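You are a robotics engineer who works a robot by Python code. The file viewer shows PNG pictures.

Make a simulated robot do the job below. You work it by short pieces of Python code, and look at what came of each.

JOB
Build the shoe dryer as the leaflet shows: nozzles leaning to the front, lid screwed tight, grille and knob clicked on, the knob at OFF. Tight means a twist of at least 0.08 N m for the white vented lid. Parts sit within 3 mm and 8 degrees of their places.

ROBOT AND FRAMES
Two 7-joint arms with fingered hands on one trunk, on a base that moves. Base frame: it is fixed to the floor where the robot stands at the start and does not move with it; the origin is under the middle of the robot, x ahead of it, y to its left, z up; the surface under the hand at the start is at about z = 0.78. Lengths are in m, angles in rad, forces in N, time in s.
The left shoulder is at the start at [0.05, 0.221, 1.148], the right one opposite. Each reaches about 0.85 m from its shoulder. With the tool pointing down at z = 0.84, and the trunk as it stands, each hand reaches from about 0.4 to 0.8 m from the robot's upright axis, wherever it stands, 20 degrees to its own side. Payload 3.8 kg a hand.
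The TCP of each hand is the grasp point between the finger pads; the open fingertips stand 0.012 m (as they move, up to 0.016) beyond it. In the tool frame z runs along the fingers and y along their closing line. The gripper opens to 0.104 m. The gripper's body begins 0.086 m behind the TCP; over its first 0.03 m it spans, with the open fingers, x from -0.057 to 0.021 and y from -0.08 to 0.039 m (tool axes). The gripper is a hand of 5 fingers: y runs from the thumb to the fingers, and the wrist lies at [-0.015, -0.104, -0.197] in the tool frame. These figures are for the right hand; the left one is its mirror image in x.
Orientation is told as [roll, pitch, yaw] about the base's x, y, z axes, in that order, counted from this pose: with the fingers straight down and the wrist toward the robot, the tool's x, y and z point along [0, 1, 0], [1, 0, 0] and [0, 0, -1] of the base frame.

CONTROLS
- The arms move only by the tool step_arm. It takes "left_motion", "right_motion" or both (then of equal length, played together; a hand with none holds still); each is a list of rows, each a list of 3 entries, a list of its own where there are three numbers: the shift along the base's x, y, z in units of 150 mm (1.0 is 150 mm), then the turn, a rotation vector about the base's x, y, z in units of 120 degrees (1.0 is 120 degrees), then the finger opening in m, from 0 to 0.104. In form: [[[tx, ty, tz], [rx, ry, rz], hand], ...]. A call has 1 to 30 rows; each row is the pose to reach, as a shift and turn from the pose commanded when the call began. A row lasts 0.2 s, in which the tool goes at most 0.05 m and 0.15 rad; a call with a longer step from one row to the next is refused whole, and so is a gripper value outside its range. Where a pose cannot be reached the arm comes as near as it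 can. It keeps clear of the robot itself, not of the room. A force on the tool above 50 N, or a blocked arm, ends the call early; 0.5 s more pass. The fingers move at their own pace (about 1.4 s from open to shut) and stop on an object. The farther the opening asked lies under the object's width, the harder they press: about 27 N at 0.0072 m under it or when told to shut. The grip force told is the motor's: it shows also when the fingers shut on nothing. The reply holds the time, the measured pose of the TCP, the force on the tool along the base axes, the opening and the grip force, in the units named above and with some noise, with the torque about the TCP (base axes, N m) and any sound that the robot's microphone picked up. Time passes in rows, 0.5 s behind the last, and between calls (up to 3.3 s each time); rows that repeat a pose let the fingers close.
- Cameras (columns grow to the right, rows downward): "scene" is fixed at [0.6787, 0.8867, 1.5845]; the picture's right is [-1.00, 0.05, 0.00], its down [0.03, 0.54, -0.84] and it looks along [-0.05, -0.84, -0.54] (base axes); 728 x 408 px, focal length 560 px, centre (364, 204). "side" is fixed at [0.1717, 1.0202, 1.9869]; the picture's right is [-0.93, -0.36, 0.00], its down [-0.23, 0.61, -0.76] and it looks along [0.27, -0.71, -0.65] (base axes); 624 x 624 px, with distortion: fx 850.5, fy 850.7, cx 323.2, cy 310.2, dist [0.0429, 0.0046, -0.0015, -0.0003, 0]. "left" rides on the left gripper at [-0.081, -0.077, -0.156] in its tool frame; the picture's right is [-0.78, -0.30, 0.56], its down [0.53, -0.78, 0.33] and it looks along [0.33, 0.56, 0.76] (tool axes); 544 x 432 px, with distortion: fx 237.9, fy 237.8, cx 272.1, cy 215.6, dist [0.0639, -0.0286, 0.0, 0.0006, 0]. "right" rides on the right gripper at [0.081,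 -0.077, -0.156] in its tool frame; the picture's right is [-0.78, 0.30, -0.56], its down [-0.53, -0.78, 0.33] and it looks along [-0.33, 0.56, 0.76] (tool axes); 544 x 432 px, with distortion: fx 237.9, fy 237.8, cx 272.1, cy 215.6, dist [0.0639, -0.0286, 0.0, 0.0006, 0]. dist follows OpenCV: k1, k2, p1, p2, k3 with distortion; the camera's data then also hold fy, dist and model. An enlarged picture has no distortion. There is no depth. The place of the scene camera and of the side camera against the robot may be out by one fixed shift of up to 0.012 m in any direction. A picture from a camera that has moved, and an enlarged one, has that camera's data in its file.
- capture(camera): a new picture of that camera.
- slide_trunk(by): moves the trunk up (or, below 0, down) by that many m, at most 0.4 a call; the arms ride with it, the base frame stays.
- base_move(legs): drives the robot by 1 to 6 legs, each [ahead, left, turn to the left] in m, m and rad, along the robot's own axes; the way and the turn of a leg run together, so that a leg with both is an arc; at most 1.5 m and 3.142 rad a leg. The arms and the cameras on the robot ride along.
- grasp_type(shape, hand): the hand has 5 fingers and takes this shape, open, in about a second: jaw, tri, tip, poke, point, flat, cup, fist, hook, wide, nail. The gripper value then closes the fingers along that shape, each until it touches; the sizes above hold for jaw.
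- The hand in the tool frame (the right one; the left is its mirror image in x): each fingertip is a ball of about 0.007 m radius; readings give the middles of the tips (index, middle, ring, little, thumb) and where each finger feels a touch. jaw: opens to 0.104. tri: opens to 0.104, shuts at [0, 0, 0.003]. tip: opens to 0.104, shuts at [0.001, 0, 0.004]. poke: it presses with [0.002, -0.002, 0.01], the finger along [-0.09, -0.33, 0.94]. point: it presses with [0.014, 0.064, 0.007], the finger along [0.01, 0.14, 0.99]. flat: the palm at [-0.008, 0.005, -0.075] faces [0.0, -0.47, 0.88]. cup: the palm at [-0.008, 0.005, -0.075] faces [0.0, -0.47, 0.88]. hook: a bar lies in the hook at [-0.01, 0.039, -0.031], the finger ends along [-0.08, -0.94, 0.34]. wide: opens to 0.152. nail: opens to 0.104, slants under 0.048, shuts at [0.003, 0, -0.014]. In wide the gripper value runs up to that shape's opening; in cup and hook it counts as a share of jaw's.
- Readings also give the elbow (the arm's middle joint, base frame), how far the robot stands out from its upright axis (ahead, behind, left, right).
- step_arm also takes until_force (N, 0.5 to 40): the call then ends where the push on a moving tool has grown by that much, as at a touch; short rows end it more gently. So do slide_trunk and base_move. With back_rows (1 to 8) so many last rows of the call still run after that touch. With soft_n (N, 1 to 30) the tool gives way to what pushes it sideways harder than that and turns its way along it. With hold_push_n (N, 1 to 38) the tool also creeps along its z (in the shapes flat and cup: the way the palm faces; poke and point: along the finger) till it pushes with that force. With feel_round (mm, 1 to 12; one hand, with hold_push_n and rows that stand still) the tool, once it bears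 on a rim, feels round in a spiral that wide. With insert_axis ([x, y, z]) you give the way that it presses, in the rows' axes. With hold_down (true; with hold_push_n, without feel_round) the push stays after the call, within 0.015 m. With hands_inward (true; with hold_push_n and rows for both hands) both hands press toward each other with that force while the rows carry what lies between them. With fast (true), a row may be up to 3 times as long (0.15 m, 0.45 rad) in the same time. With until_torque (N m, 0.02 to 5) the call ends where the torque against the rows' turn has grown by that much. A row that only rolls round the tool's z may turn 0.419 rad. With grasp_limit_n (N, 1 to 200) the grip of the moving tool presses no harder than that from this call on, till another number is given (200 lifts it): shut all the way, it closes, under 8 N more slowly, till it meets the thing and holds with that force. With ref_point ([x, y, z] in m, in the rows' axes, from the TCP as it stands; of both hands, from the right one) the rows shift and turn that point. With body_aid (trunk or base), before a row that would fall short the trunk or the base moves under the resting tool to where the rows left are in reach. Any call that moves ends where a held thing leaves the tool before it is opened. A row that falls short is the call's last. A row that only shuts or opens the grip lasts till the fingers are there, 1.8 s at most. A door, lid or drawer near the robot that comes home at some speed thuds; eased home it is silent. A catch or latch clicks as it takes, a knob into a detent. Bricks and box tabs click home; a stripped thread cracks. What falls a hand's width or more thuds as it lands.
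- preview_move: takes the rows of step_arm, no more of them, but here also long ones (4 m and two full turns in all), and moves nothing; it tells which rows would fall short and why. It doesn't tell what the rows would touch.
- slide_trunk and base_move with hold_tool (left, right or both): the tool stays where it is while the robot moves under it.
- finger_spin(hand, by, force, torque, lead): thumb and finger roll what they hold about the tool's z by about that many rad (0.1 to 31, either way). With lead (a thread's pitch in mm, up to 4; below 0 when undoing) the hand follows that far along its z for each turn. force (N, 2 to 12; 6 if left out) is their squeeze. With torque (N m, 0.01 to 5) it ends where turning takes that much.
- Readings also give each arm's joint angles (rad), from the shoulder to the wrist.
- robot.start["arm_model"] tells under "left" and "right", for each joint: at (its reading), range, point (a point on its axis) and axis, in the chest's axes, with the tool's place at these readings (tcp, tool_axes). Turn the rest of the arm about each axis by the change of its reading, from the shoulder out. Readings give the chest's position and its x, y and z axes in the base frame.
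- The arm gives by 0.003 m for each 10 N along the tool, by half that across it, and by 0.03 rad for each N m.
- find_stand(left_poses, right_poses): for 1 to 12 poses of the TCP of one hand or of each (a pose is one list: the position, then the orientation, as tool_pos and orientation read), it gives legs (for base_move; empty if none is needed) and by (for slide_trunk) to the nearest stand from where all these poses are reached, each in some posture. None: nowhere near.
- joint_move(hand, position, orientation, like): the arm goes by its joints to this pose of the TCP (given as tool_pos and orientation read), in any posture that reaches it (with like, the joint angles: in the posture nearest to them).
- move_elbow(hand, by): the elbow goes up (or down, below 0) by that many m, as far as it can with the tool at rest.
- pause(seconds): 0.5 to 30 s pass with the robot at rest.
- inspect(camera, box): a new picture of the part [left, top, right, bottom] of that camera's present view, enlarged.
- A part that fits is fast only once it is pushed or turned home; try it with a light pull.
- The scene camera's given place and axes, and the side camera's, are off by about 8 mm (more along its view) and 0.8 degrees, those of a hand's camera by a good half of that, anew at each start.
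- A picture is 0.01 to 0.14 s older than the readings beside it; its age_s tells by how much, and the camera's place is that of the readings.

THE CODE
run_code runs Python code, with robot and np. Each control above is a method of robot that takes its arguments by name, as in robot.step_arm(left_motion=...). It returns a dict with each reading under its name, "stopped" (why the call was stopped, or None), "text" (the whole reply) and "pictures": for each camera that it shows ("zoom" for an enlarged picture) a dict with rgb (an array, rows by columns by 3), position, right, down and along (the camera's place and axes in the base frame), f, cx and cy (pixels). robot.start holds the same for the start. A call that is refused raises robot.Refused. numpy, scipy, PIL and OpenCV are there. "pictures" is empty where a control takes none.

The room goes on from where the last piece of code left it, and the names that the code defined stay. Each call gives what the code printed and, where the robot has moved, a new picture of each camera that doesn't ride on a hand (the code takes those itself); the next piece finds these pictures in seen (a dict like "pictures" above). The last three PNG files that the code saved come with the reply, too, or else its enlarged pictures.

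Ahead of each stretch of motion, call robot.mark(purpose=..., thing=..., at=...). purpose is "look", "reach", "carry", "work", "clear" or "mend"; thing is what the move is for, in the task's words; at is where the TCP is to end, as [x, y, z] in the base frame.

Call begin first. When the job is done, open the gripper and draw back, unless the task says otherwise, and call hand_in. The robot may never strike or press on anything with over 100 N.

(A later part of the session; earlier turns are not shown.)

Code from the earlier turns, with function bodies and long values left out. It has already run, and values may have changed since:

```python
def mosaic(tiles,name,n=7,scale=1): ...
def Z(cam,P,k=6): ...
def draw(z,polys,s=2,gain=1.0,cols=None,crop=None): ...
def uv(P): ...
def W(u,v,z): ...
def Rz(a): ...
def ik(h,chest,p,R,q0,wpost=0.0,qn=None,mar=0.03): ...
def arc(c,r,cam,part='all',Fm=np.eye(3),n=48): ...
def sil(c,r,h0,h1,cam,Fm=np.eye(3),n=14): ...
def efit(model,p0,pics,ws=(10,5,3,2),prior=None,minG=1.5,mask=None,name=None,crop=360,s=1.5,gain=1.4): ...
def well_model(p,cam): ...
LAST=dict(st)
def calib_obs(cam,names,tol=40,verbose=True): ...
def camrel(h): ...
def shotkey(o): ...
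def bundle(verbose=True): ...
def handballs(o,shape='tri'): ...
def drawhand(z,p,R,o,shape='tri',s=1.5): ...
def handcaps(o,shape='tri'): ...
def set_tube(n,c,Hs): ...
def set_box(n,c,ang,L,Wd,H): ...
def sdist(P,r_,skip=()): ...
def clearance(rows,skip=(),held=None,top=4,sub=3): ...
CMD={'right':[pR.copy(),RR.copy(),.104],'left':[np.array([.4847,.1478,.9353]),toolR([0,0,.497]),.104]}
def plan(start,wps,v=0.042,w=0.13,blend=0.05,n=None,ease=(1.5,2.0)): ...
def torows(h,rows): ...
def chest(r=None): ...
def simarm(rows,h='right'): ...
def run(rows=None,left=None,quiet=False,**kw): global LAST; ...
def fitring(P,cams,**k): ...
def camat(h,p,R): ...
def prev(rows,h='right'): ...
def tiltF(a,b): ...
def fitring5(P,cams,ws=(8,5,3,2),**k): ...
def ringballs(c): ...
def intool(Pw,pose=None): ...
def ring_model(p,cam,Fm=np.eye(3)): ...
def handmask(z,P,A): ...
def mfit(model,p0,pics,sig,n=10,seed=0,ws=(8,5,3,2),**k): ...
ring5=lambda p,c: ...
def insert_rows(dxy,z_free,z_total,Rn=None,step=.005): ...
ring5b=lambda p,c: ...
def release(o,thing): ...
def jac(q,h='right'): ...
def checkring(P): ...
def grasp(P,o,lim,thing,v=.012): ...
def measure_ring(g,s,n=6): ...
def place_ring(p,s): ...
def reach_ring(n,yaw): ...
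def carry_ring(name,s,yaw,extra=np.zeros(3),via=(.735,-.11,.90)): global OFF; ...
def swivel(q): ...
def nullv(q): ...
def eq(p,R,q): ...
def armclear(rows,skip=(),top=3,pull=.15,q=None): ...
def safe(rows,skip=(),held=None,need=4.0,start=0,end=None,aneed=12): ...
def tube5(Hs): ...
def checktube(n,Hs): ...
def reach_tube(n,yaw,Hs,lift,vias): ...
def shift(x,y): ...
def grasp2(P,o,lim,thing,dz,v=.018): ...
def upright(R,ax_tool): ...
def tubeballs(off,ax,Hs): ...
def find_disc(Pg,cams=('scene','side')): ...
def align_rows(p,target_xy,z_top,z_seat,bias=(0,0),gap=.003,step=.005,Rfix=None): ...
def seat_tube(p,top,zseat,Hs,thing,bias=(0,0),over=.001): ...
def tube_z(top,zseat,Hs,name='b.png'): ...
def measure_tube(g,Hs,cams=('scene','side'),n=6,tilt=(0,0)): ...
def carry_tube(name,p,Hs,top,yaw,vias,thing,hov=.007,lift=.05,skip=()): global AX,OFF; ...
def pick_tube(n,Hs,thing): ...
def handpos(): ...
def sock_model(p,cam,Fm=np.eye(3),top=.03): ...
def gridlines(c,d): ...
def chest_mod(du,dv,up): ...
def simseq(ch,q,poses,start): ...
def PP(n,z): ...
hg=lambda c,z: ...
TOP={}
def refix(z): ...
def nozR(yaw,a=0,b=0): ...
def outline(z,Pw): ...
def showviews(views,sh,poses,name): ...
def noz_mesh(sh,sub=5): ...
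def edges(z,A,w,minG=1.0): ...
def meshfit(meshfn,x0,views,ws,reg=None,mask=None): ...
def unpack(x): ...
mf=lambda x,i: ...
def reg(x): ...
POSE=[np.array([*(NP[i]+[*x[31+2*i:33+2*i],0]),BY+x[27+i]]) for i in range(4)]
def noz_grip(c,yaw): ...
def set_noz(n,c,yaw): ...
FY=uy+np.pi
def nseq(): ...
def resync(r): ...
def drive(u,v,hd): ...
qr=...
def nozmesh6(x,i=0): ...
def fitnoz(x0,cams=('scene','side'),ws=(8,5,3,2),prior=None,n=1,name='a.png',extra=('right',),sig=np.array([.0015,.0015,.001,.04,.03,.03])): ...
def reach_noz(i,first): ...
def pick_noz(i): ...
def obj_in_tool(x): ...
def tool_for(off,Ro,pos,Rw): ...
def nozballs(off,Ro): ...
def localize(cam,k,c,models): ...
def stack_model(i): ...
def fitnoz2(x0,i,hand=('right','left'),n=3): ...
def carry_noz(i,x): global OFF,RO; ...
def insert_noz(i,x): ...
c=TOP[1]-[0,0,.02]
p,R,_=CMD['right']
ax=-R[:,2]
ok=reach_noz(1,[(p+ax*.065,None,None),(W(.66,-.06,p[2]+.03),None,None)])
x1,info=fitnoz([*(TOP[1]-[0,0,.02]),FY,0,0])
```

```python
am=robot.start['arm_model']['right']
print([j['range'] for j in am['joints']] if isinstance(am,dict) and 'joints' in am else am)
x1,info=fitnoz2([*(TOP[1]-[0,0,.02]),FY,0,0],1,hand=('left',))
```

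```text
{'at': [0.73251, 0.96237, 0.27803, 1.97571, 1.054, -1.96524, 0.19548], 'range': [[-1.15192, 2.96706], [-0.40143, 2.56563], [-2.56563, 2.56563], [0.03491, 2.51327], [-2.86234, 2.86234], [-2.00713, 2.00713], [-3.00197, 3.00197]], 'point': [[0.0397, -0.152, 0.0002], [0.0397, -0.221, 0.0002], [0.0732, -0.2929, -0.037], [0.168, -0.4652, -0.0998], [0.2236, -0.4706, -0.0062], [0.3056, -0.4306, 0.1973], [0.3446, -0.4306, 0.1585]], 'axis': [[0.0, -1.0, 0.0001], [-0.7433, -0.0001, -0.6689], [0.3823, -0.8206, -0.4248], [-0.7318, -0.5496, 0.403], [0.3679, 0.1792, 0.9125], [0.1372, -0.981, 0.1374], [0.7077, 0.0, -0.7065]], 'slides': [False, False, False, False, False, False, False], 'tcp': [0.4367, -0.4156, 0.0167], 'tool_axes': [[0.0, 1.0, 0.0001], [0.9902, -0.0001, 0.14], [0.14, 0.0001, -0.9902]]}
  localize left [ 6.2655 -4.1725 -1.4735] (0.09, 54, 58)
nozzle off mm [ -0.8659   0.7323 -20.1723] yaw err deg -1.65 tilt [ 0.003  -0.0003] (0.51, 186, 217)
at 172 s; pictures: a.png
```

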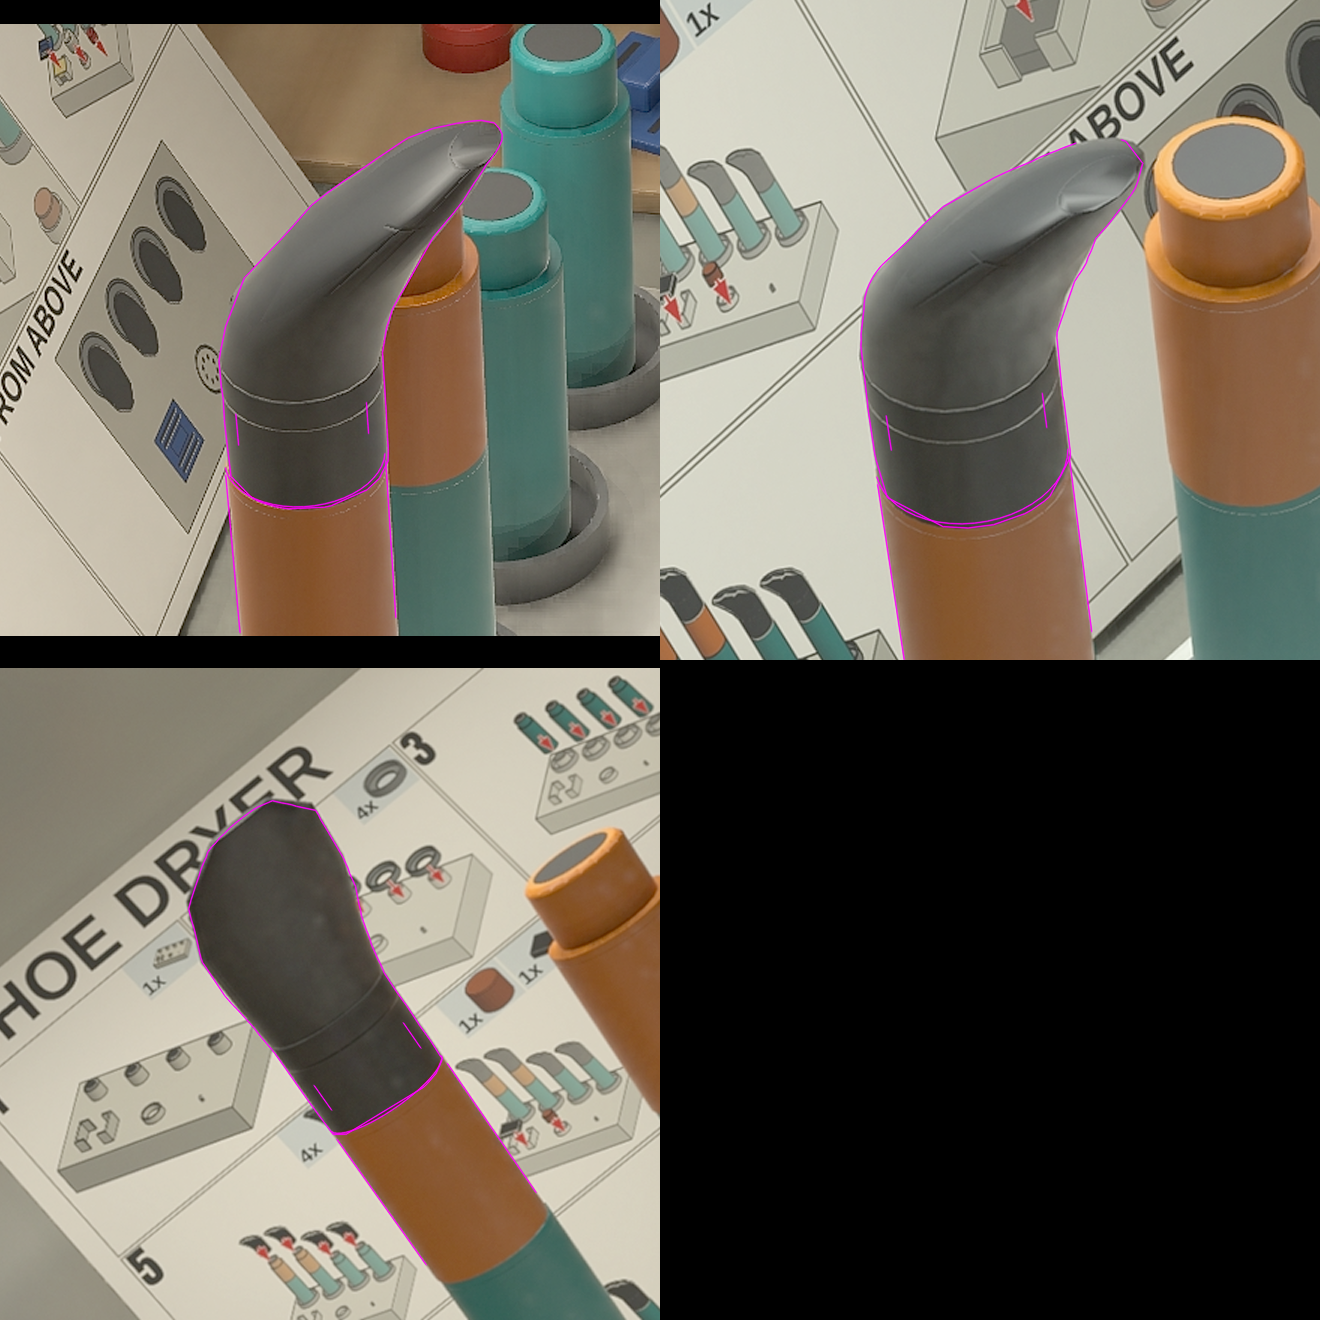

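```python
i=1
g,R=noz_grip(POSE[i][:3],POSE[i][3])
off=R.T@(np.array(POSE[i][:3])-g); Ro=R.T@Rz(POSE[i][3])
H1,R1=tool_for(off,Ro,TOP[i+1]+[0,0,.007],Rz(FY))
rows=plan(CMD['right'],[(g,R,None),(g+[0,0,.055],None,None),(W(.675,-.10,H1[2]+.018),R1,None),(H1+[0,0,.022],R1,None),(H1-[0,0,.027],None,None)],blend=[.001,.025,.09,.02],ease=(3,4))
print(len(rows)); print(robot.preview_move(right_motion=torows('right',rows))['text'])
print(armclear(rows,pull=0)); print(armclear(rows))
q=np.array(LAST['right_joint angles'])
for p_,R_,o in rows[::2]:
    q,e,pts=ik('right',chest(),p_,R_,q,mar=0.0); print(np.round(q,2),np.round(uv(pts[3]),3),round(e,4))
```

```text
22
every row is in reach
right fingertips at the last pose, as now bent (base frame): [[0.747, 0.056, 1.068], [0.742, 0.039, 1.068], [0.676, 0.039, 1.093], [0.669, 0.03, 1.098], [0.698, 0.06, 1.033]]
([('wall', 85, 0), ('table', 157, 2), ('n2', 161, 2)], 'ikerr 0.0000 dmax 0.539', array([ 1.39,  0.36, -1.13,  1.24, -0.06, -1.45,  1.32]), array([ 0.389, -0.114,  1.093]), 65)
([('wall', 81, 3), ('table', 157, 2), ('n2', 161, 2)], 'ikerr 0.0000 dmax 0.539', array([ 1.44,  0.38, -1.21,  1.24, -0.  , -1.45,  1.36]), array([ 0.393, -0.117,  1.105]), 70)
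[ 0.74  1.97 -1.48  1.93 -0.71 -0.71  2.64] [ 0.226 -0.456  1.237] 0.0
[ 0.81  1.85 -1.52  1.8  -0.72 -0.67  2.62] [ 0.243 -0.455  1.207] 0.0
[ 0.77  1.97 -1.32  1.97 -0.42 -0.64  2.36] [ 0.226 -0.456  1.24 ] 0.0
[ 0.72  1.95 -1.07  2.09 -0.06 -0.75  2.03] [ 0.236 -0.45   1.243] 0.0
[ 0.75  1.81 -0.84  2.14  0.22 -0.94  1.71] [ 0.26  -0.444  1.216] 0.0
[ 0.91  1.5  -0.75  2.1   0.31 -1.21  1.39] [ 0.308 -0.415  1.153] 0.0
[ 1.1   1.16 -0.81  1.99  0.22 -1.43  1.23] [ 0.36  -0.346  1.106] 0.0
[ 1.26  0.89 -0.96  1.81  0.12 -1.52  1.22] [ 0.391 -0.27   1.097] 0.0
[ 1.39  0.64 -1.07  1.57  0.06 -1.54  1.24] [ 0.403 -0.192  1.105] 0.0
[ 1.47  0.38 -1.13  1.26  0.01 -1.49  1.27] [ 0.395 -0.117  1.116] 0.0
[ 1.43  0.37 -1.18  1.24 -0.02 -1.45  1.34] [ 0.392 -0.116  1.103] 0.0
at 172 s; pictures: scene, side
```

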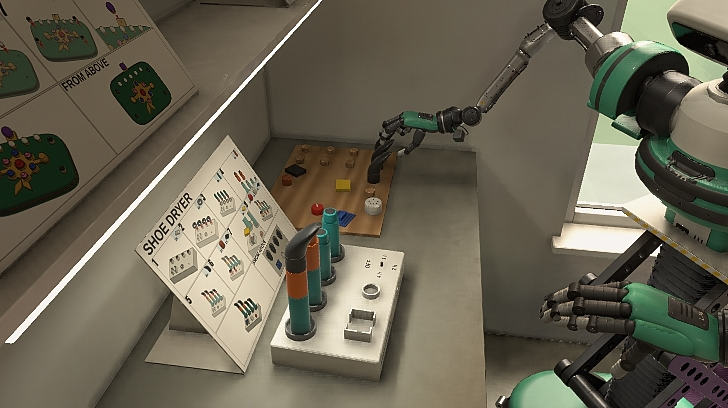

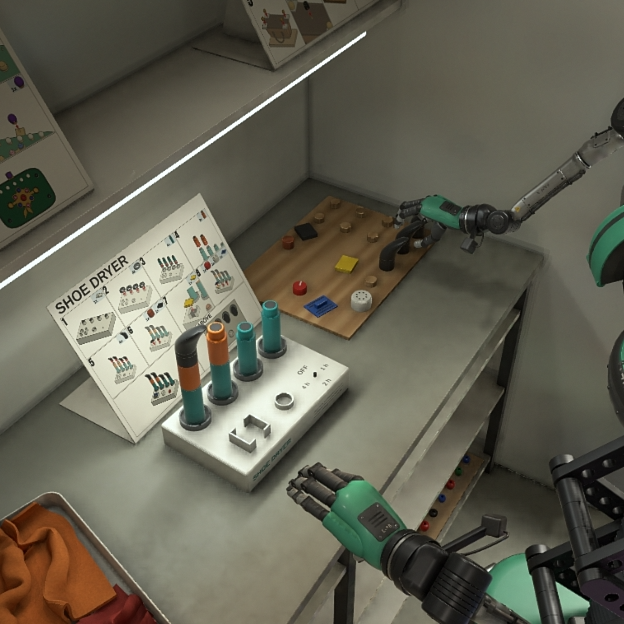

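```python
def pick_noz(i,dg=(0,0,0)):
    g,R=noz_grip(POSE[i][:3],POSE[i][3]); g=g+dg
    rows=plan(CMD['right'],[(g,R,None)],v=.018,ease=(1,2)); rows.append([g,R,.006])
    robot.mark(purpose='reach',thing='nozzle',at=g.tolist()); r=run(rows,grasp_limit_n=15); print('   tips',r['right_fingertips'])
    x,info=fitnoz([*POSE[i],0,0],n=3); print('held',(x[:3]-POSE[i][:3])*1000,np.degrees(x[3]-POSE[i][3]),x[4:],info)
    return x,(.01<r['right_opening']<.03 and info[1]>.65*info[2])
x,ok=pick_noz(1,np.array([0,.002,0])); print(ok)
```

```text
t 175.4 stop None | pos [0.5691, -0.4828, 0.8598] uv [ 0.6552 -0.3574  0.8598] ori [-0.004, -0.645, -0.192] F [0.1, -1.5, 2.5] T [-0.02, -0.03, -0.02] open 0.0164 grip 15.2 elbow uv [ 0.2531 -0.451   1.2033] q [0.737, 1.826, -1.485, 1.784, -0.738, -0.709, 2.66]
   > right_touch: [[0.0072, 0.009, 0.0052], [-0.0088, 0.0101, 0.0049], -, -, [-0.0002, -0.0128, 0.0041]]
   > right joints allow a turn about the tool's z of: [1.92, -0.524]
   meas-cmd mm [ 0.9 -0.2  1. ] rot [-0.004 -0.004 -0.002]
   tips [[0.0082, 0.0141, 0.0044], [-0.0077, 0.014, 0.0035], [-0.0254, -0.006, -0.0633], [-0.0357, -0.0064, -0.0694], [-0.0002, -0.0177, 0.0026]]
held [ 1.5233 -0.9283  0.3509] -1.3808569554732981 [-0.0191 -0.0046] (0.3, 145, 156)
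True
at 175 s; pictures: scene, side, a.png
```

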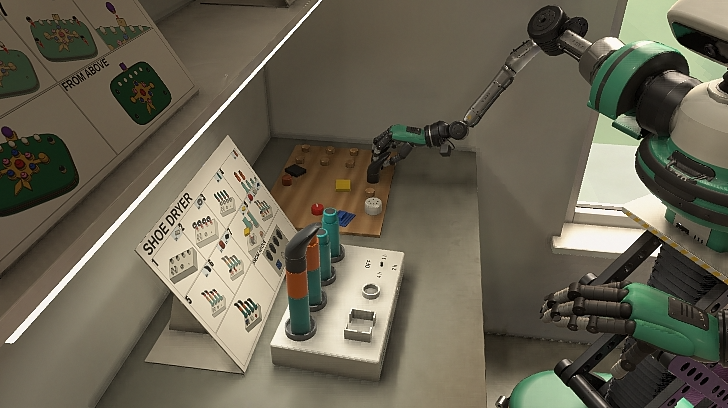

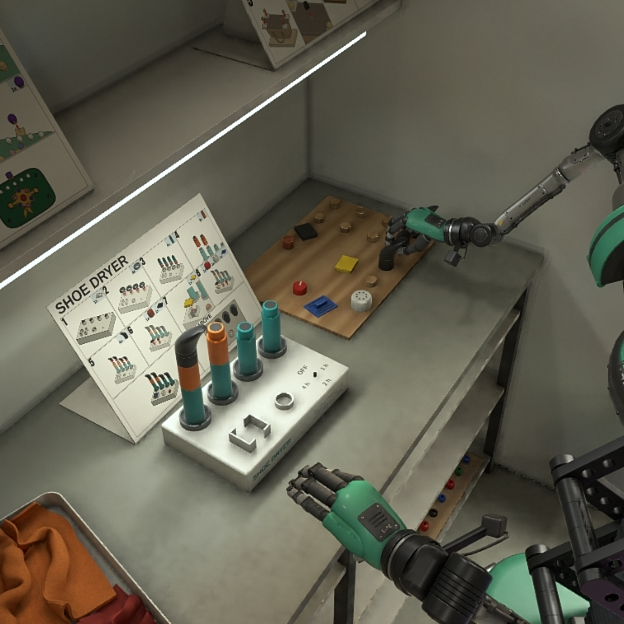

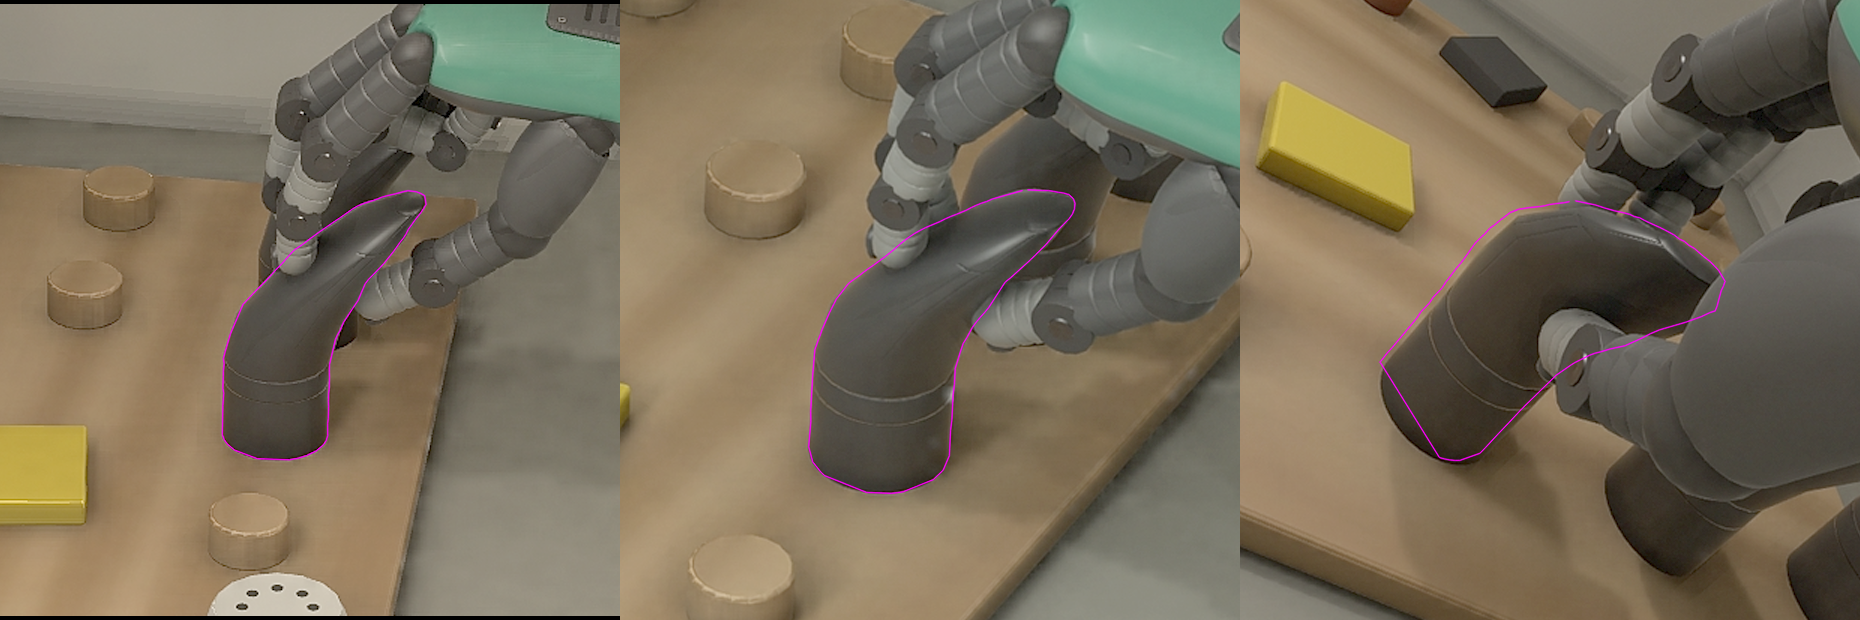

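```python
x,info=carry_noz(1,x)
```

```text
every row is in reach
n 20 hand [('O2', 7.5, 17), ('N1', 35.6, 17), ('O1', 45.3, 17), ('n3', 46.2, 0)] 
  arm0 ([('wall', 85, 2), ('table', 152, 0), ('n3', 168, 0)], 'ikerr 0.0000 dmax 0.535', array([ 1.44,  0.39, -1.13,  1.27,  0.  , -1.45,  1.3 ]), array([ 0.394, -0.119,  1.108]), 67) 
  armP ([('wall', 83, 2), ('table', 152, 0), ('n3', 168, 0)], 'ikerr 0.0000 dmax 0.535', array([ 1.43,  0.38, -1.12,  1.27, -0.  , -1.45,  1.29]), array([ 0.393, -0.118,  1.107]), 66)
t 179.7 stop None | pos [0.7187, 0.0559, 1.0794] uv [0.6924 0.2005 1.0794] ori [0.026, -0.632, -0.233] F [0.7, 0.7, -0.5] T [-0.01, 0.0, -0.01] open 0.0158 grip 14.9 elbow uv [ 0.3804 -0.1063  1.072 ] q [1.285, 0.307, -0.881, 1.281, -0.194, -1.436, 1.152]
   > right_touch: [[0.0072, 0.0099, 0.0056], [-0.008, 0.0087, 0.0055], -, -, [0.0001, -0.0123, 0.0046]]
   > right joints allow a turn about the tool's z of: [0.873, -2.269]
   meas-cmd mm [ 0.8 -1.5 -1. ] rot [ 0.003 -0.     0.004]
  localize right [ 0.8842 -0.4515  0.0186] (0.24, 51, 56)
  localize left [ 7.0025 -5.9242 -0.6152] (0.19, 50, 58)
nozzle off mm [-0.3547  1.4476  5.4186] yaw err deg -2.2 tilt [0.0527 0.0013] (0.44, 193, 223)
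at 180 s; pictures: scene, side, a.png
```

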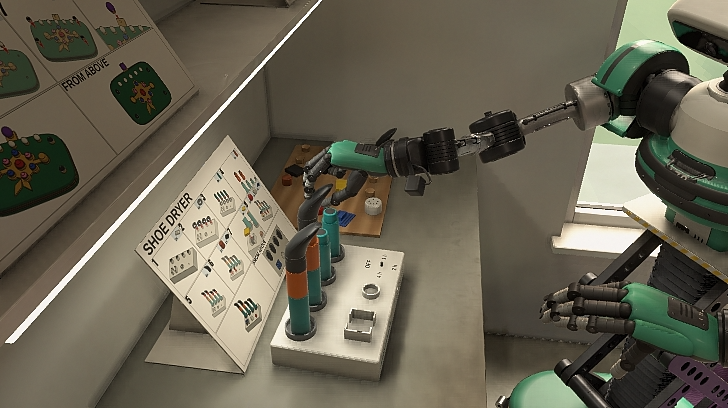

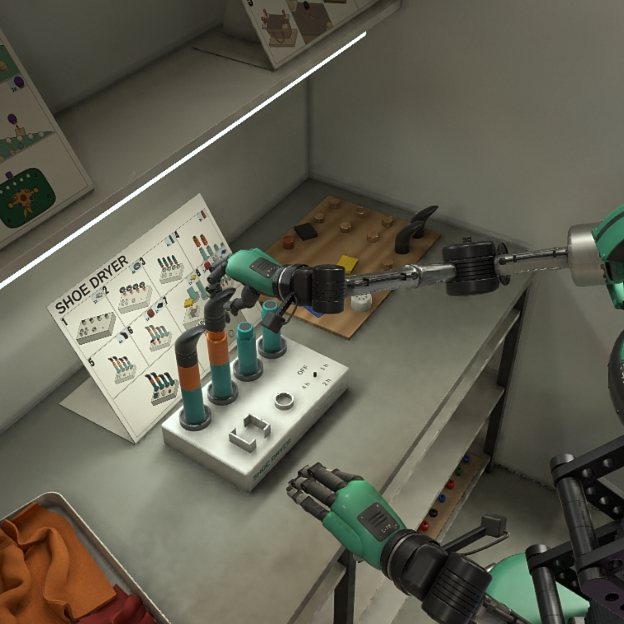

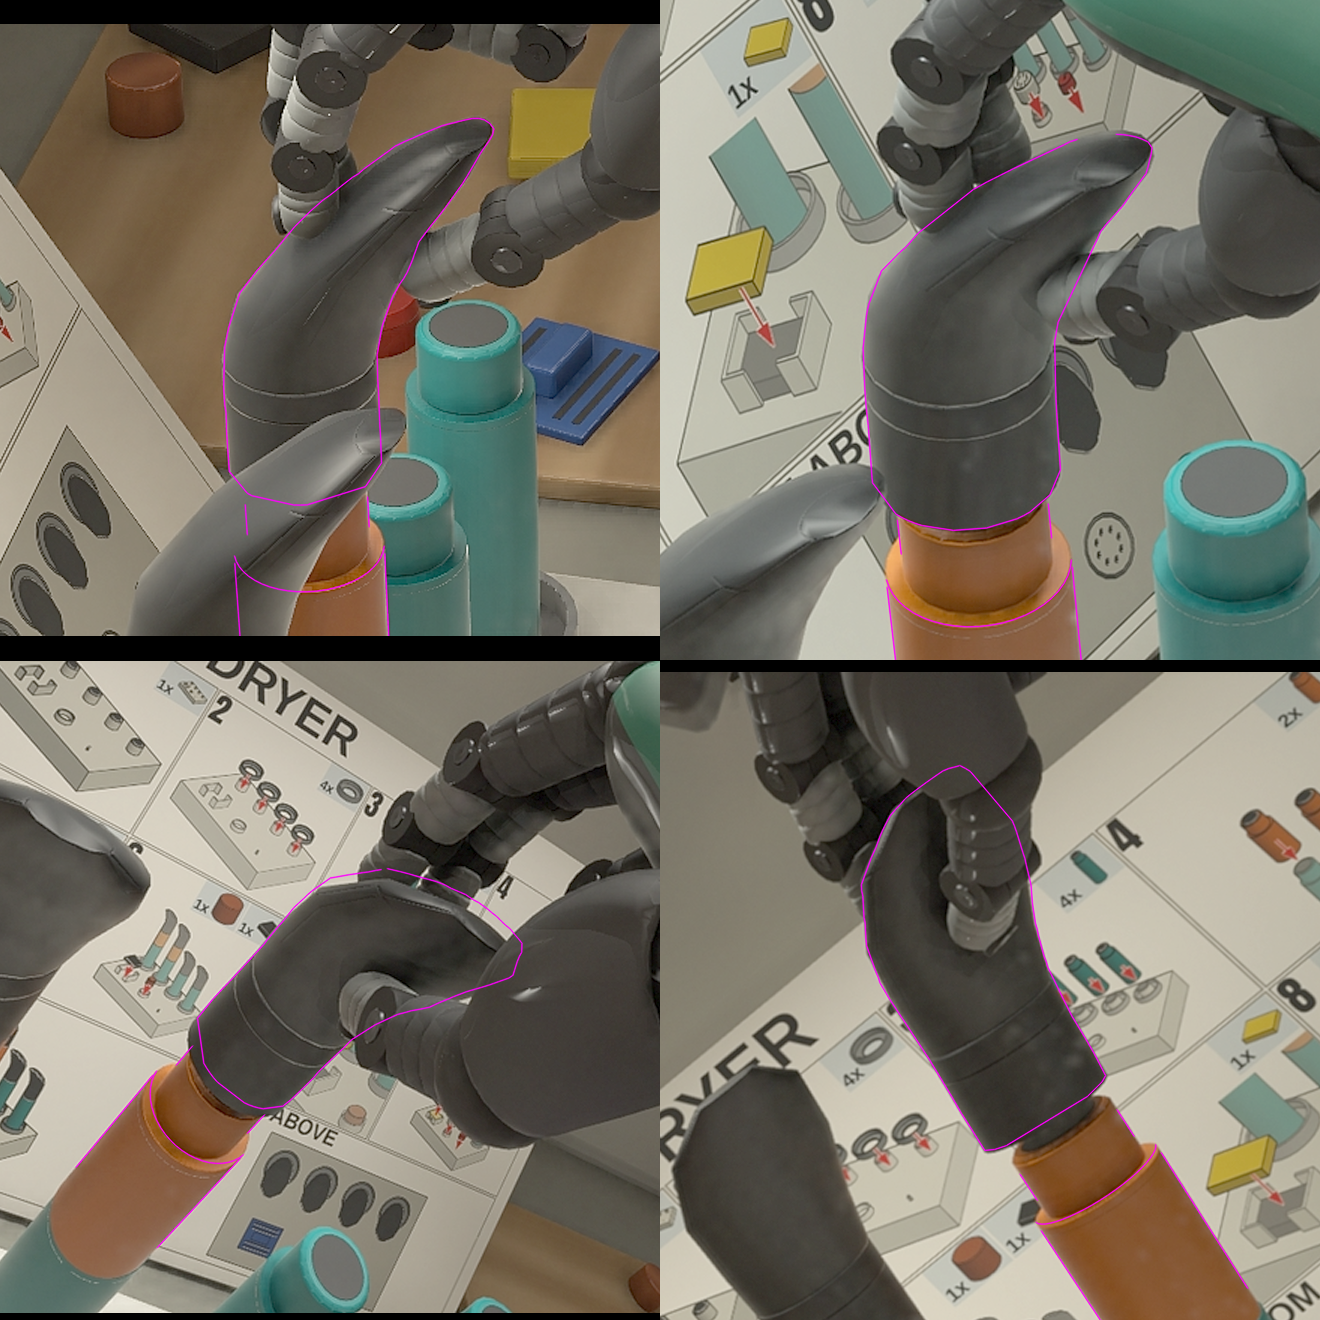

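```python
r=insert_noz(1,x)
x1,info=fitnoz2([*(TOP[2]-[0,0,.02]),FY,0,0],2)
```

```text
t 181.8 stop None | pos [0.7175, 0.0576, 1.0546] uv [0.6909 0.2019 1.0546] ori [-0.033, -0.651, -0.159] F [0.1, 1.0, 2.5] T [-0.02, -0.05, 0.01] open 0.0159 grip 14.0 elbow uv [ 0.377  -0.1113  1.0587] q [1.239, 0.325, -0.908, 1.293, -0.22, -1.388, 1.148]
   > right_touch: [[0.0065, 0.0102, 0.0056], [-0.0079, 0.01, 0.0048], -, -, [-0.0001, -0.0121, 0.0046]]
   > right joints allow a turn about the tool's z of: [0.873, -2.094]
   meas-cmd mm [-0.3 -1.3  2. ] rot [ 0.006 -0.007  0.005]
  localize right [ 0.1507 -0.8072 -2.115 ] (0.21, 49, 63)
  localize left [ 6.446  -5.3943 -1.0649] (0.23, 49, 60)
nozzle off mm [  0.4544   0.0886 -19.9713] yaw err deg 0.66 tilt [-0.0064 -0.0076] (0.49, 228, 269)
at 182 s; pictures: scene, side, a.png
```

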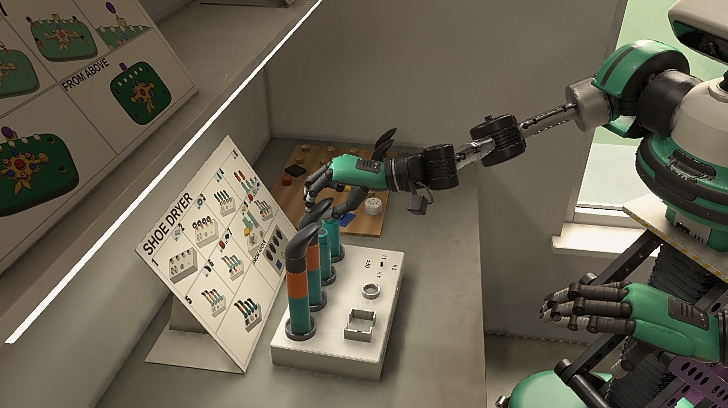

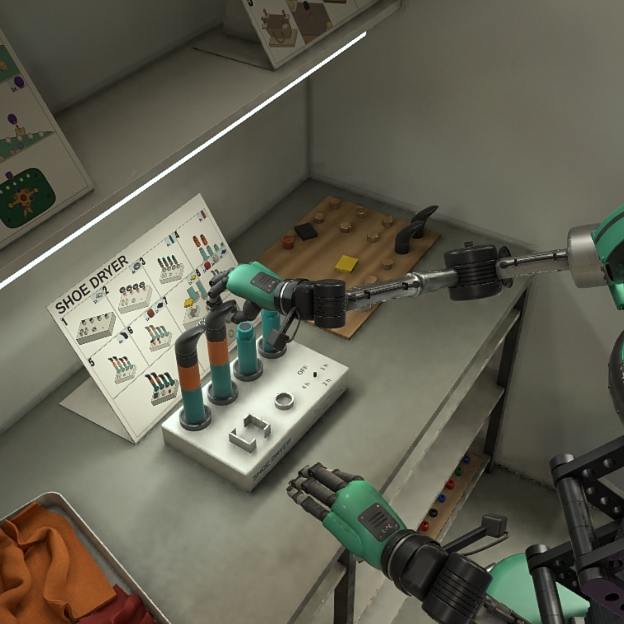

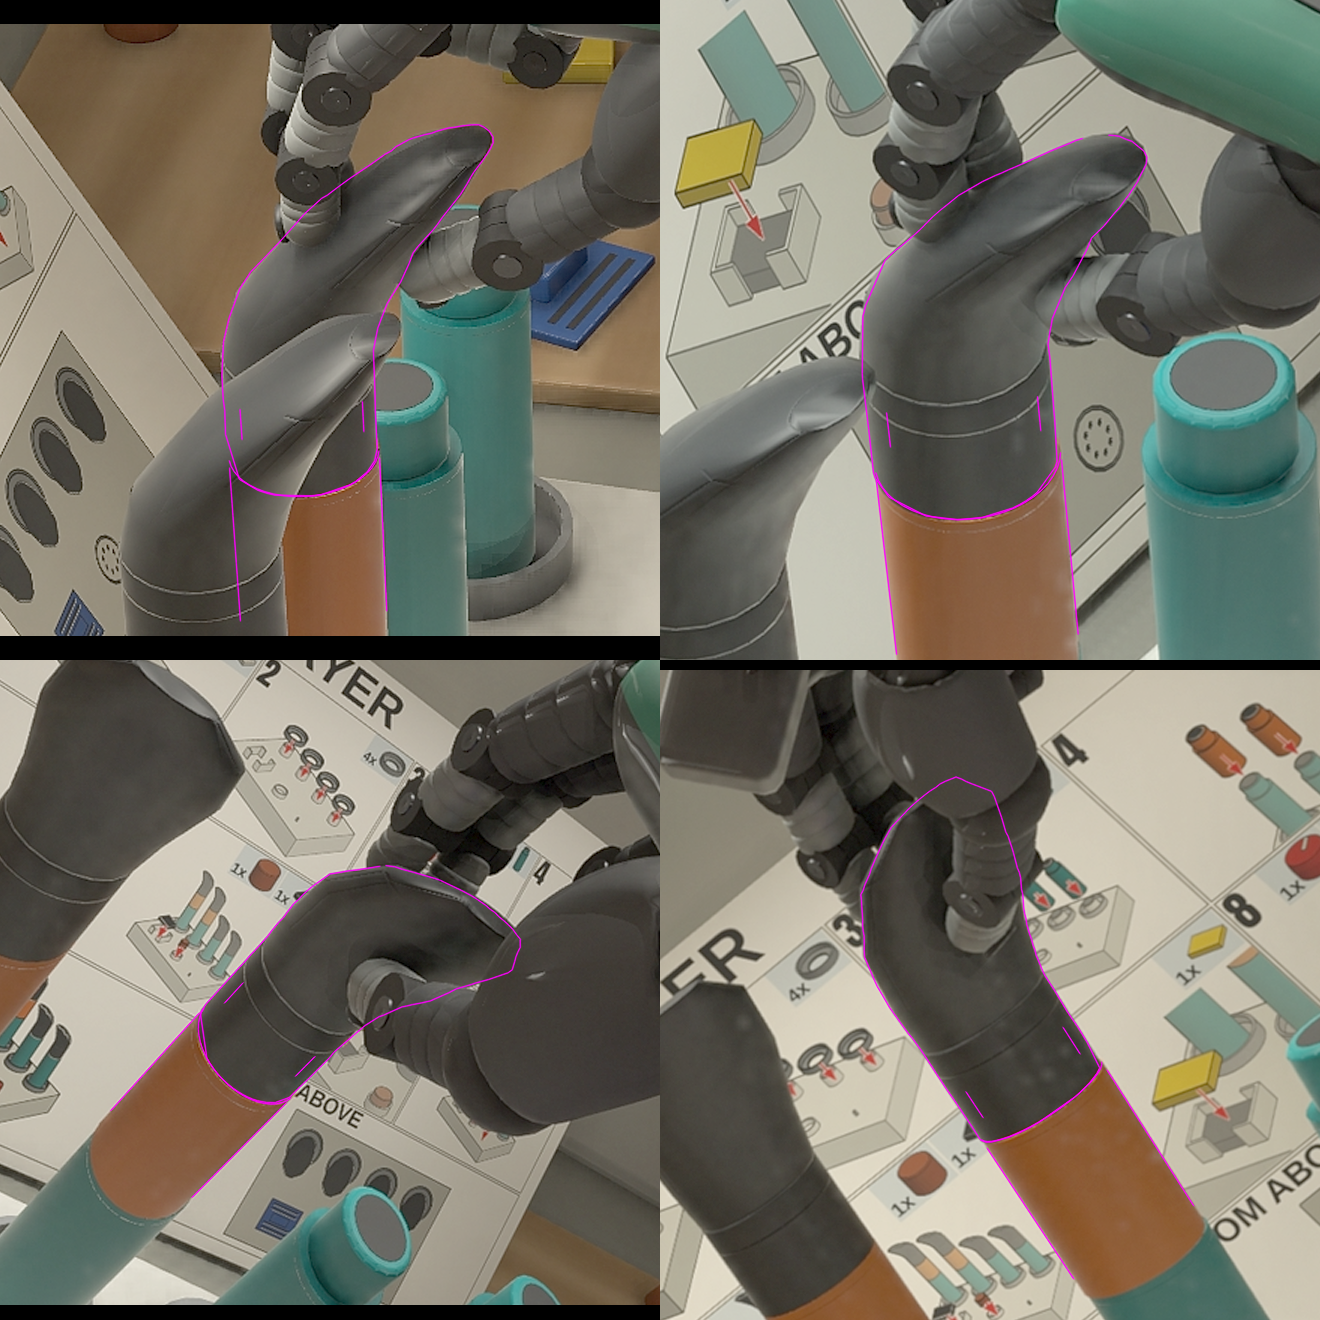

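```python
print(qr)
def sweep(p,R,q0=None,ch=None):
    ch=ch or chest(); q=np.array(LAST['right_joint angles']) if q0 is None else q0
    q,e,pts=ik('right',ch,p,R,q,mar=0.0); out=[]
    for sg in (1,-1):
        qq=q.copy(); n0=nullv(qq)*sg
        for k in range(60):
            n=nullv(qq); n=n*np.sign(n@n0); n0=n
            qq,e,pts=ik('right',ch,p,R,qq+.12*n,mar=0.0)
            if e>1e-3: break
            out.append((swivel(qq),*uv(pts[3]),*qq))
    return np.array(sorted(out))
for i in (2,3):
    g,R=noz_grip(POSE[i][:3],POSE[i][3])
    for nm,pp in (('hover',g-R[:,2]*.09+[0,0,.02]),('grip',g),('lift',g+[0,0,.055])):
        S_=sweep(pp,R,np.array([-0.63,0.61,0.82,1.96,0.4,-0.42,0.52])); j=S_[:,2].argmin(); print(i,nm,'swivel range',S_[0,0].round(),S_[-1,0].round(),'min v',S_[j].round(3))
```

```text
[ 1.323  0.119 -0.38   0.995  0.236 -1.504  0.365]
2 hover swivel range -180.0 85.0 min v [85.225  0.076 -0.476  1.096 -1.152  0.736  1.138  1.943  0.501 -0.227  0.813]
2 grip swivel range -177.0 178.0 min v [102.728   0.166  -0.478   1.111  -1.152   1.065   0.813   1.612  -0.964  -0.268   2.425]
2 lift swivel range -179.0 176.0 min v [93.453  0.142 -0.481  1.109 -1.152  0.972  0.999  1.717 -0.211 -0.181  1.615]
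3 hover swivel range -175.0 86.0 min v [85.854  0.079 -0.477  1.098 -1.152  0.747  1.189  1.715  1.707 -0.16  -0.393]
3 grip swivel range -177.0 179.0 min v [85.589  0.148 -0.465  1.057 -0.836  0.916  0.819  1.375  2.862 -0.1   -1.642]
3 lift swivel range -176.0 180.0 min v [93.105  0.143 -0.48   1.105 -1.119  0.968  1.024  1.486  2.862 -0.05  -1.476]
at 182 s; pictures: none, as the robot has not moved
```

```python
r=release(.044,'nozzle')
set_noz('N2',[*x1[:3]],x1[3])
p,R,_=CMD['right']; ax=-R[:,2]
ok=reach_noz(2,[(p+ax*.065,None,None),(W(.66,-.08,p[2]+.01),None,None)])
print(ok)
```

```text
t 183.5 stop None | pos [0.7188, 0.0565, 1.052] uv [0.6924 0.2011 1.052 ] ori [-0.034, -0.651, -0.16] F [0.6, -0.5, 0.1] T [-0.04, 0.02, 0.02] open 0.0442 grip 0.1 elbow uv [ 0.377  -0.1113  1.0587] q [1.237, 0.323, -0.908, 1.292, -0.22, -1.386, 1.148]
   > left_mean force: [0.19, -0.11, -0.18]
   > right_mean force: [-0.13, -0.25, 0.98]
   > right joints allow a turn about the tool's z of: [0.873, -2.094]
   meas-cmd mm [ 1.  -2.4 -0.6] rot [ 0.005 -0.007  0.003]
every row is in reach
n 21 hand [('n3', 14.4, 18), ('N2', 32.0, 0), ('n4', 48.9, 18), ('board', 83.0, 18)] 
  arm0 ([('wall', 84, 18), ('N2', 170, 0), ('table', 185, 20)], 'ikerr 0.0000 dmax 0.526', array([-0.81,  0.7 ,  0.94,  1.79,  0.72, -0.24,  0.37]), array([ 0.097, -0.452,  1.029]), 72) 
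  armP ([('wall', 125, 18), ('table', 143, 8), ('N2', 170, 0)], 'ikerr 0.0000 dmax 0.526', array([-0.1 ,  0.3 ,  1.12,  1.79,  0.94, -0.78, -0.57]), array([ 0.14 , -0.313,  0.899]), 20)
t 188.1 stop None | pos [0.5262, -0.5518, 0.8992] uv [ 0.6272 -0.4336  0.8992] ori [0.006, -0.641, -0.196] F [-0.1, 0.2, 1.2] T [-0.01, 0.01, -0.04] open 0.0446 grip 0.0 elbow uv [ 0.1795 -0.4799  1.2118] q [1.185, 2.049, -1.827, 1.784, -1.012, -0.487, 2.806]
   > right joints allow a turn about the tool's z of: [2.269, -0.175]
   meas-cmd mm [1.4 0.3 0.3] rot [ 0.005 -0.001  0.009]
nozzle off [-0.1544 -0.0636 -0.0671] 0.6260418592178205 (0.32, 158, 181)
hand cam-cmd [-1.264  -0.4268 -0.3838]
True
at 188 s; pictures: scene, side, a.png
```

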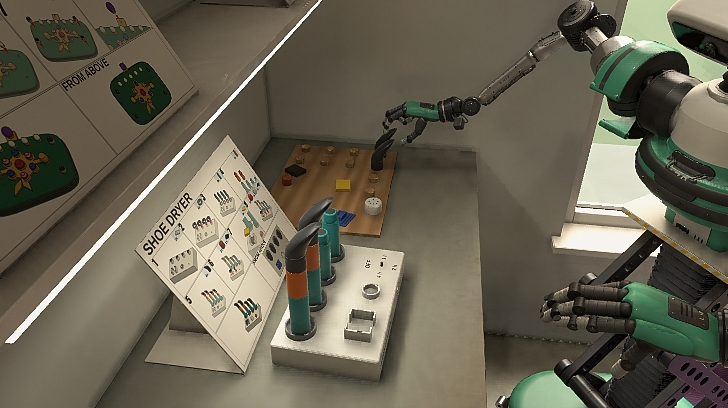

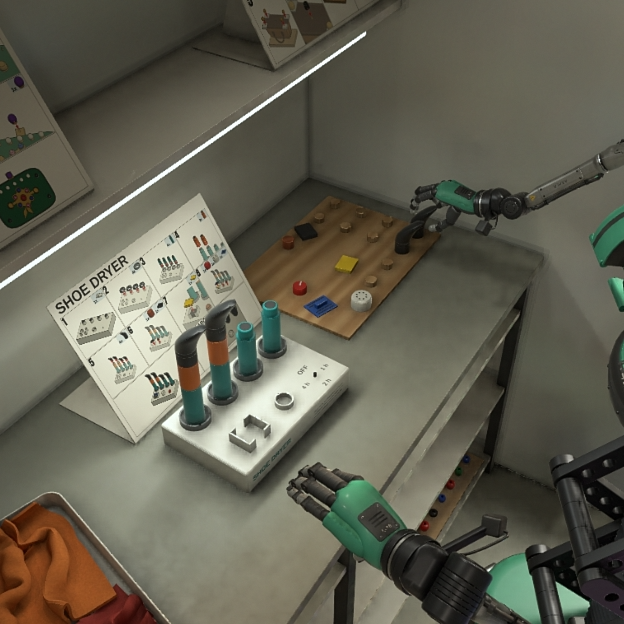

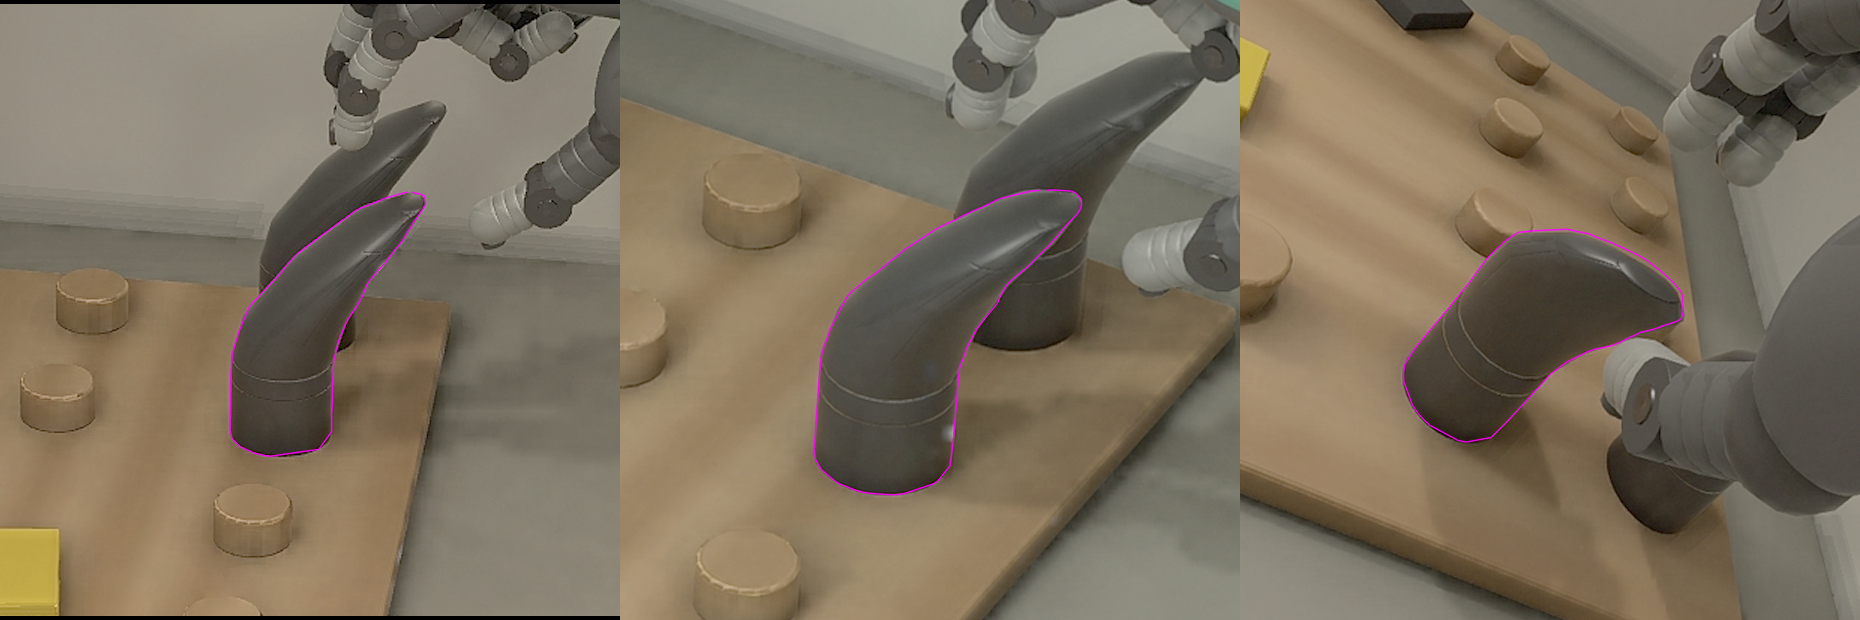

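```python
def neck_model(p,o):
    c=np.array(p[:3]); return sil(c-[0,0,.0202],.018,-.03,-.003,o,n=8)+[arc(c-[0,0,.02],.018,o,'near')]+sil(c-[0,0,.0202],.01455,.005,.016,o,n=6)+[arc(c,.0109,o)]
T_=[]
for i in (3,4):
    pics=[Z(k,TOP[i]-[0,0,.015],6) for k in ('scene','side')]
    p,info,t=efit(neck_model,TOP[i],pics,ws=(6,4,3,2),crop=420); print(i,(p-TOP[i])*1000,info); T_+=t; globals()['TOPn%d'%i]=p
mosaic(T_,'b.png',4)
x2,info=fitnoz2([*(TOP[2]-[0,0,.02]),FY,0,0],2,hand=('left',))
i=2
g,R=noz_grip(POSE[i][:3],POSE[i][3])
off=R.T@(np.array(POSE[i][:3])-g); Ro=R.T@Rz(POSE[i][3])
H1,R1=tool_for(off,Ro,TOP[i+1]+[0,0,.007],Rz(FY))
rows=plan(CMD['right'],[(g,R,None),(g+[0,0,.055],None,None),(W(.675,-.10,H1[2]+.018),R1,None),(H1+[0,0,.022],R1,None),(H1-[0,0,.027],None,None)],blend=[.001,.025,.09,.02],ease=(3,4))
print(prev(rows))
```

```text
3 [-0.0577  0.0813  0.212 ] (0.32, 149, 167)
4 [-0.0139  0.1094  0.1266] (0.48, 169, 193)
  localize left [ 7.8736 -6.3741 -1.5096] (0.15, 52, 62)
nozzle off mm [  0.7831   0.0969 -20.0832] yaw err deg 0.22 tilt [ 0.0077 -0.0022] (0.54, 207, 241)
every row is in reach
at 188 s; pictures: scene, side, b.png, a.png
```

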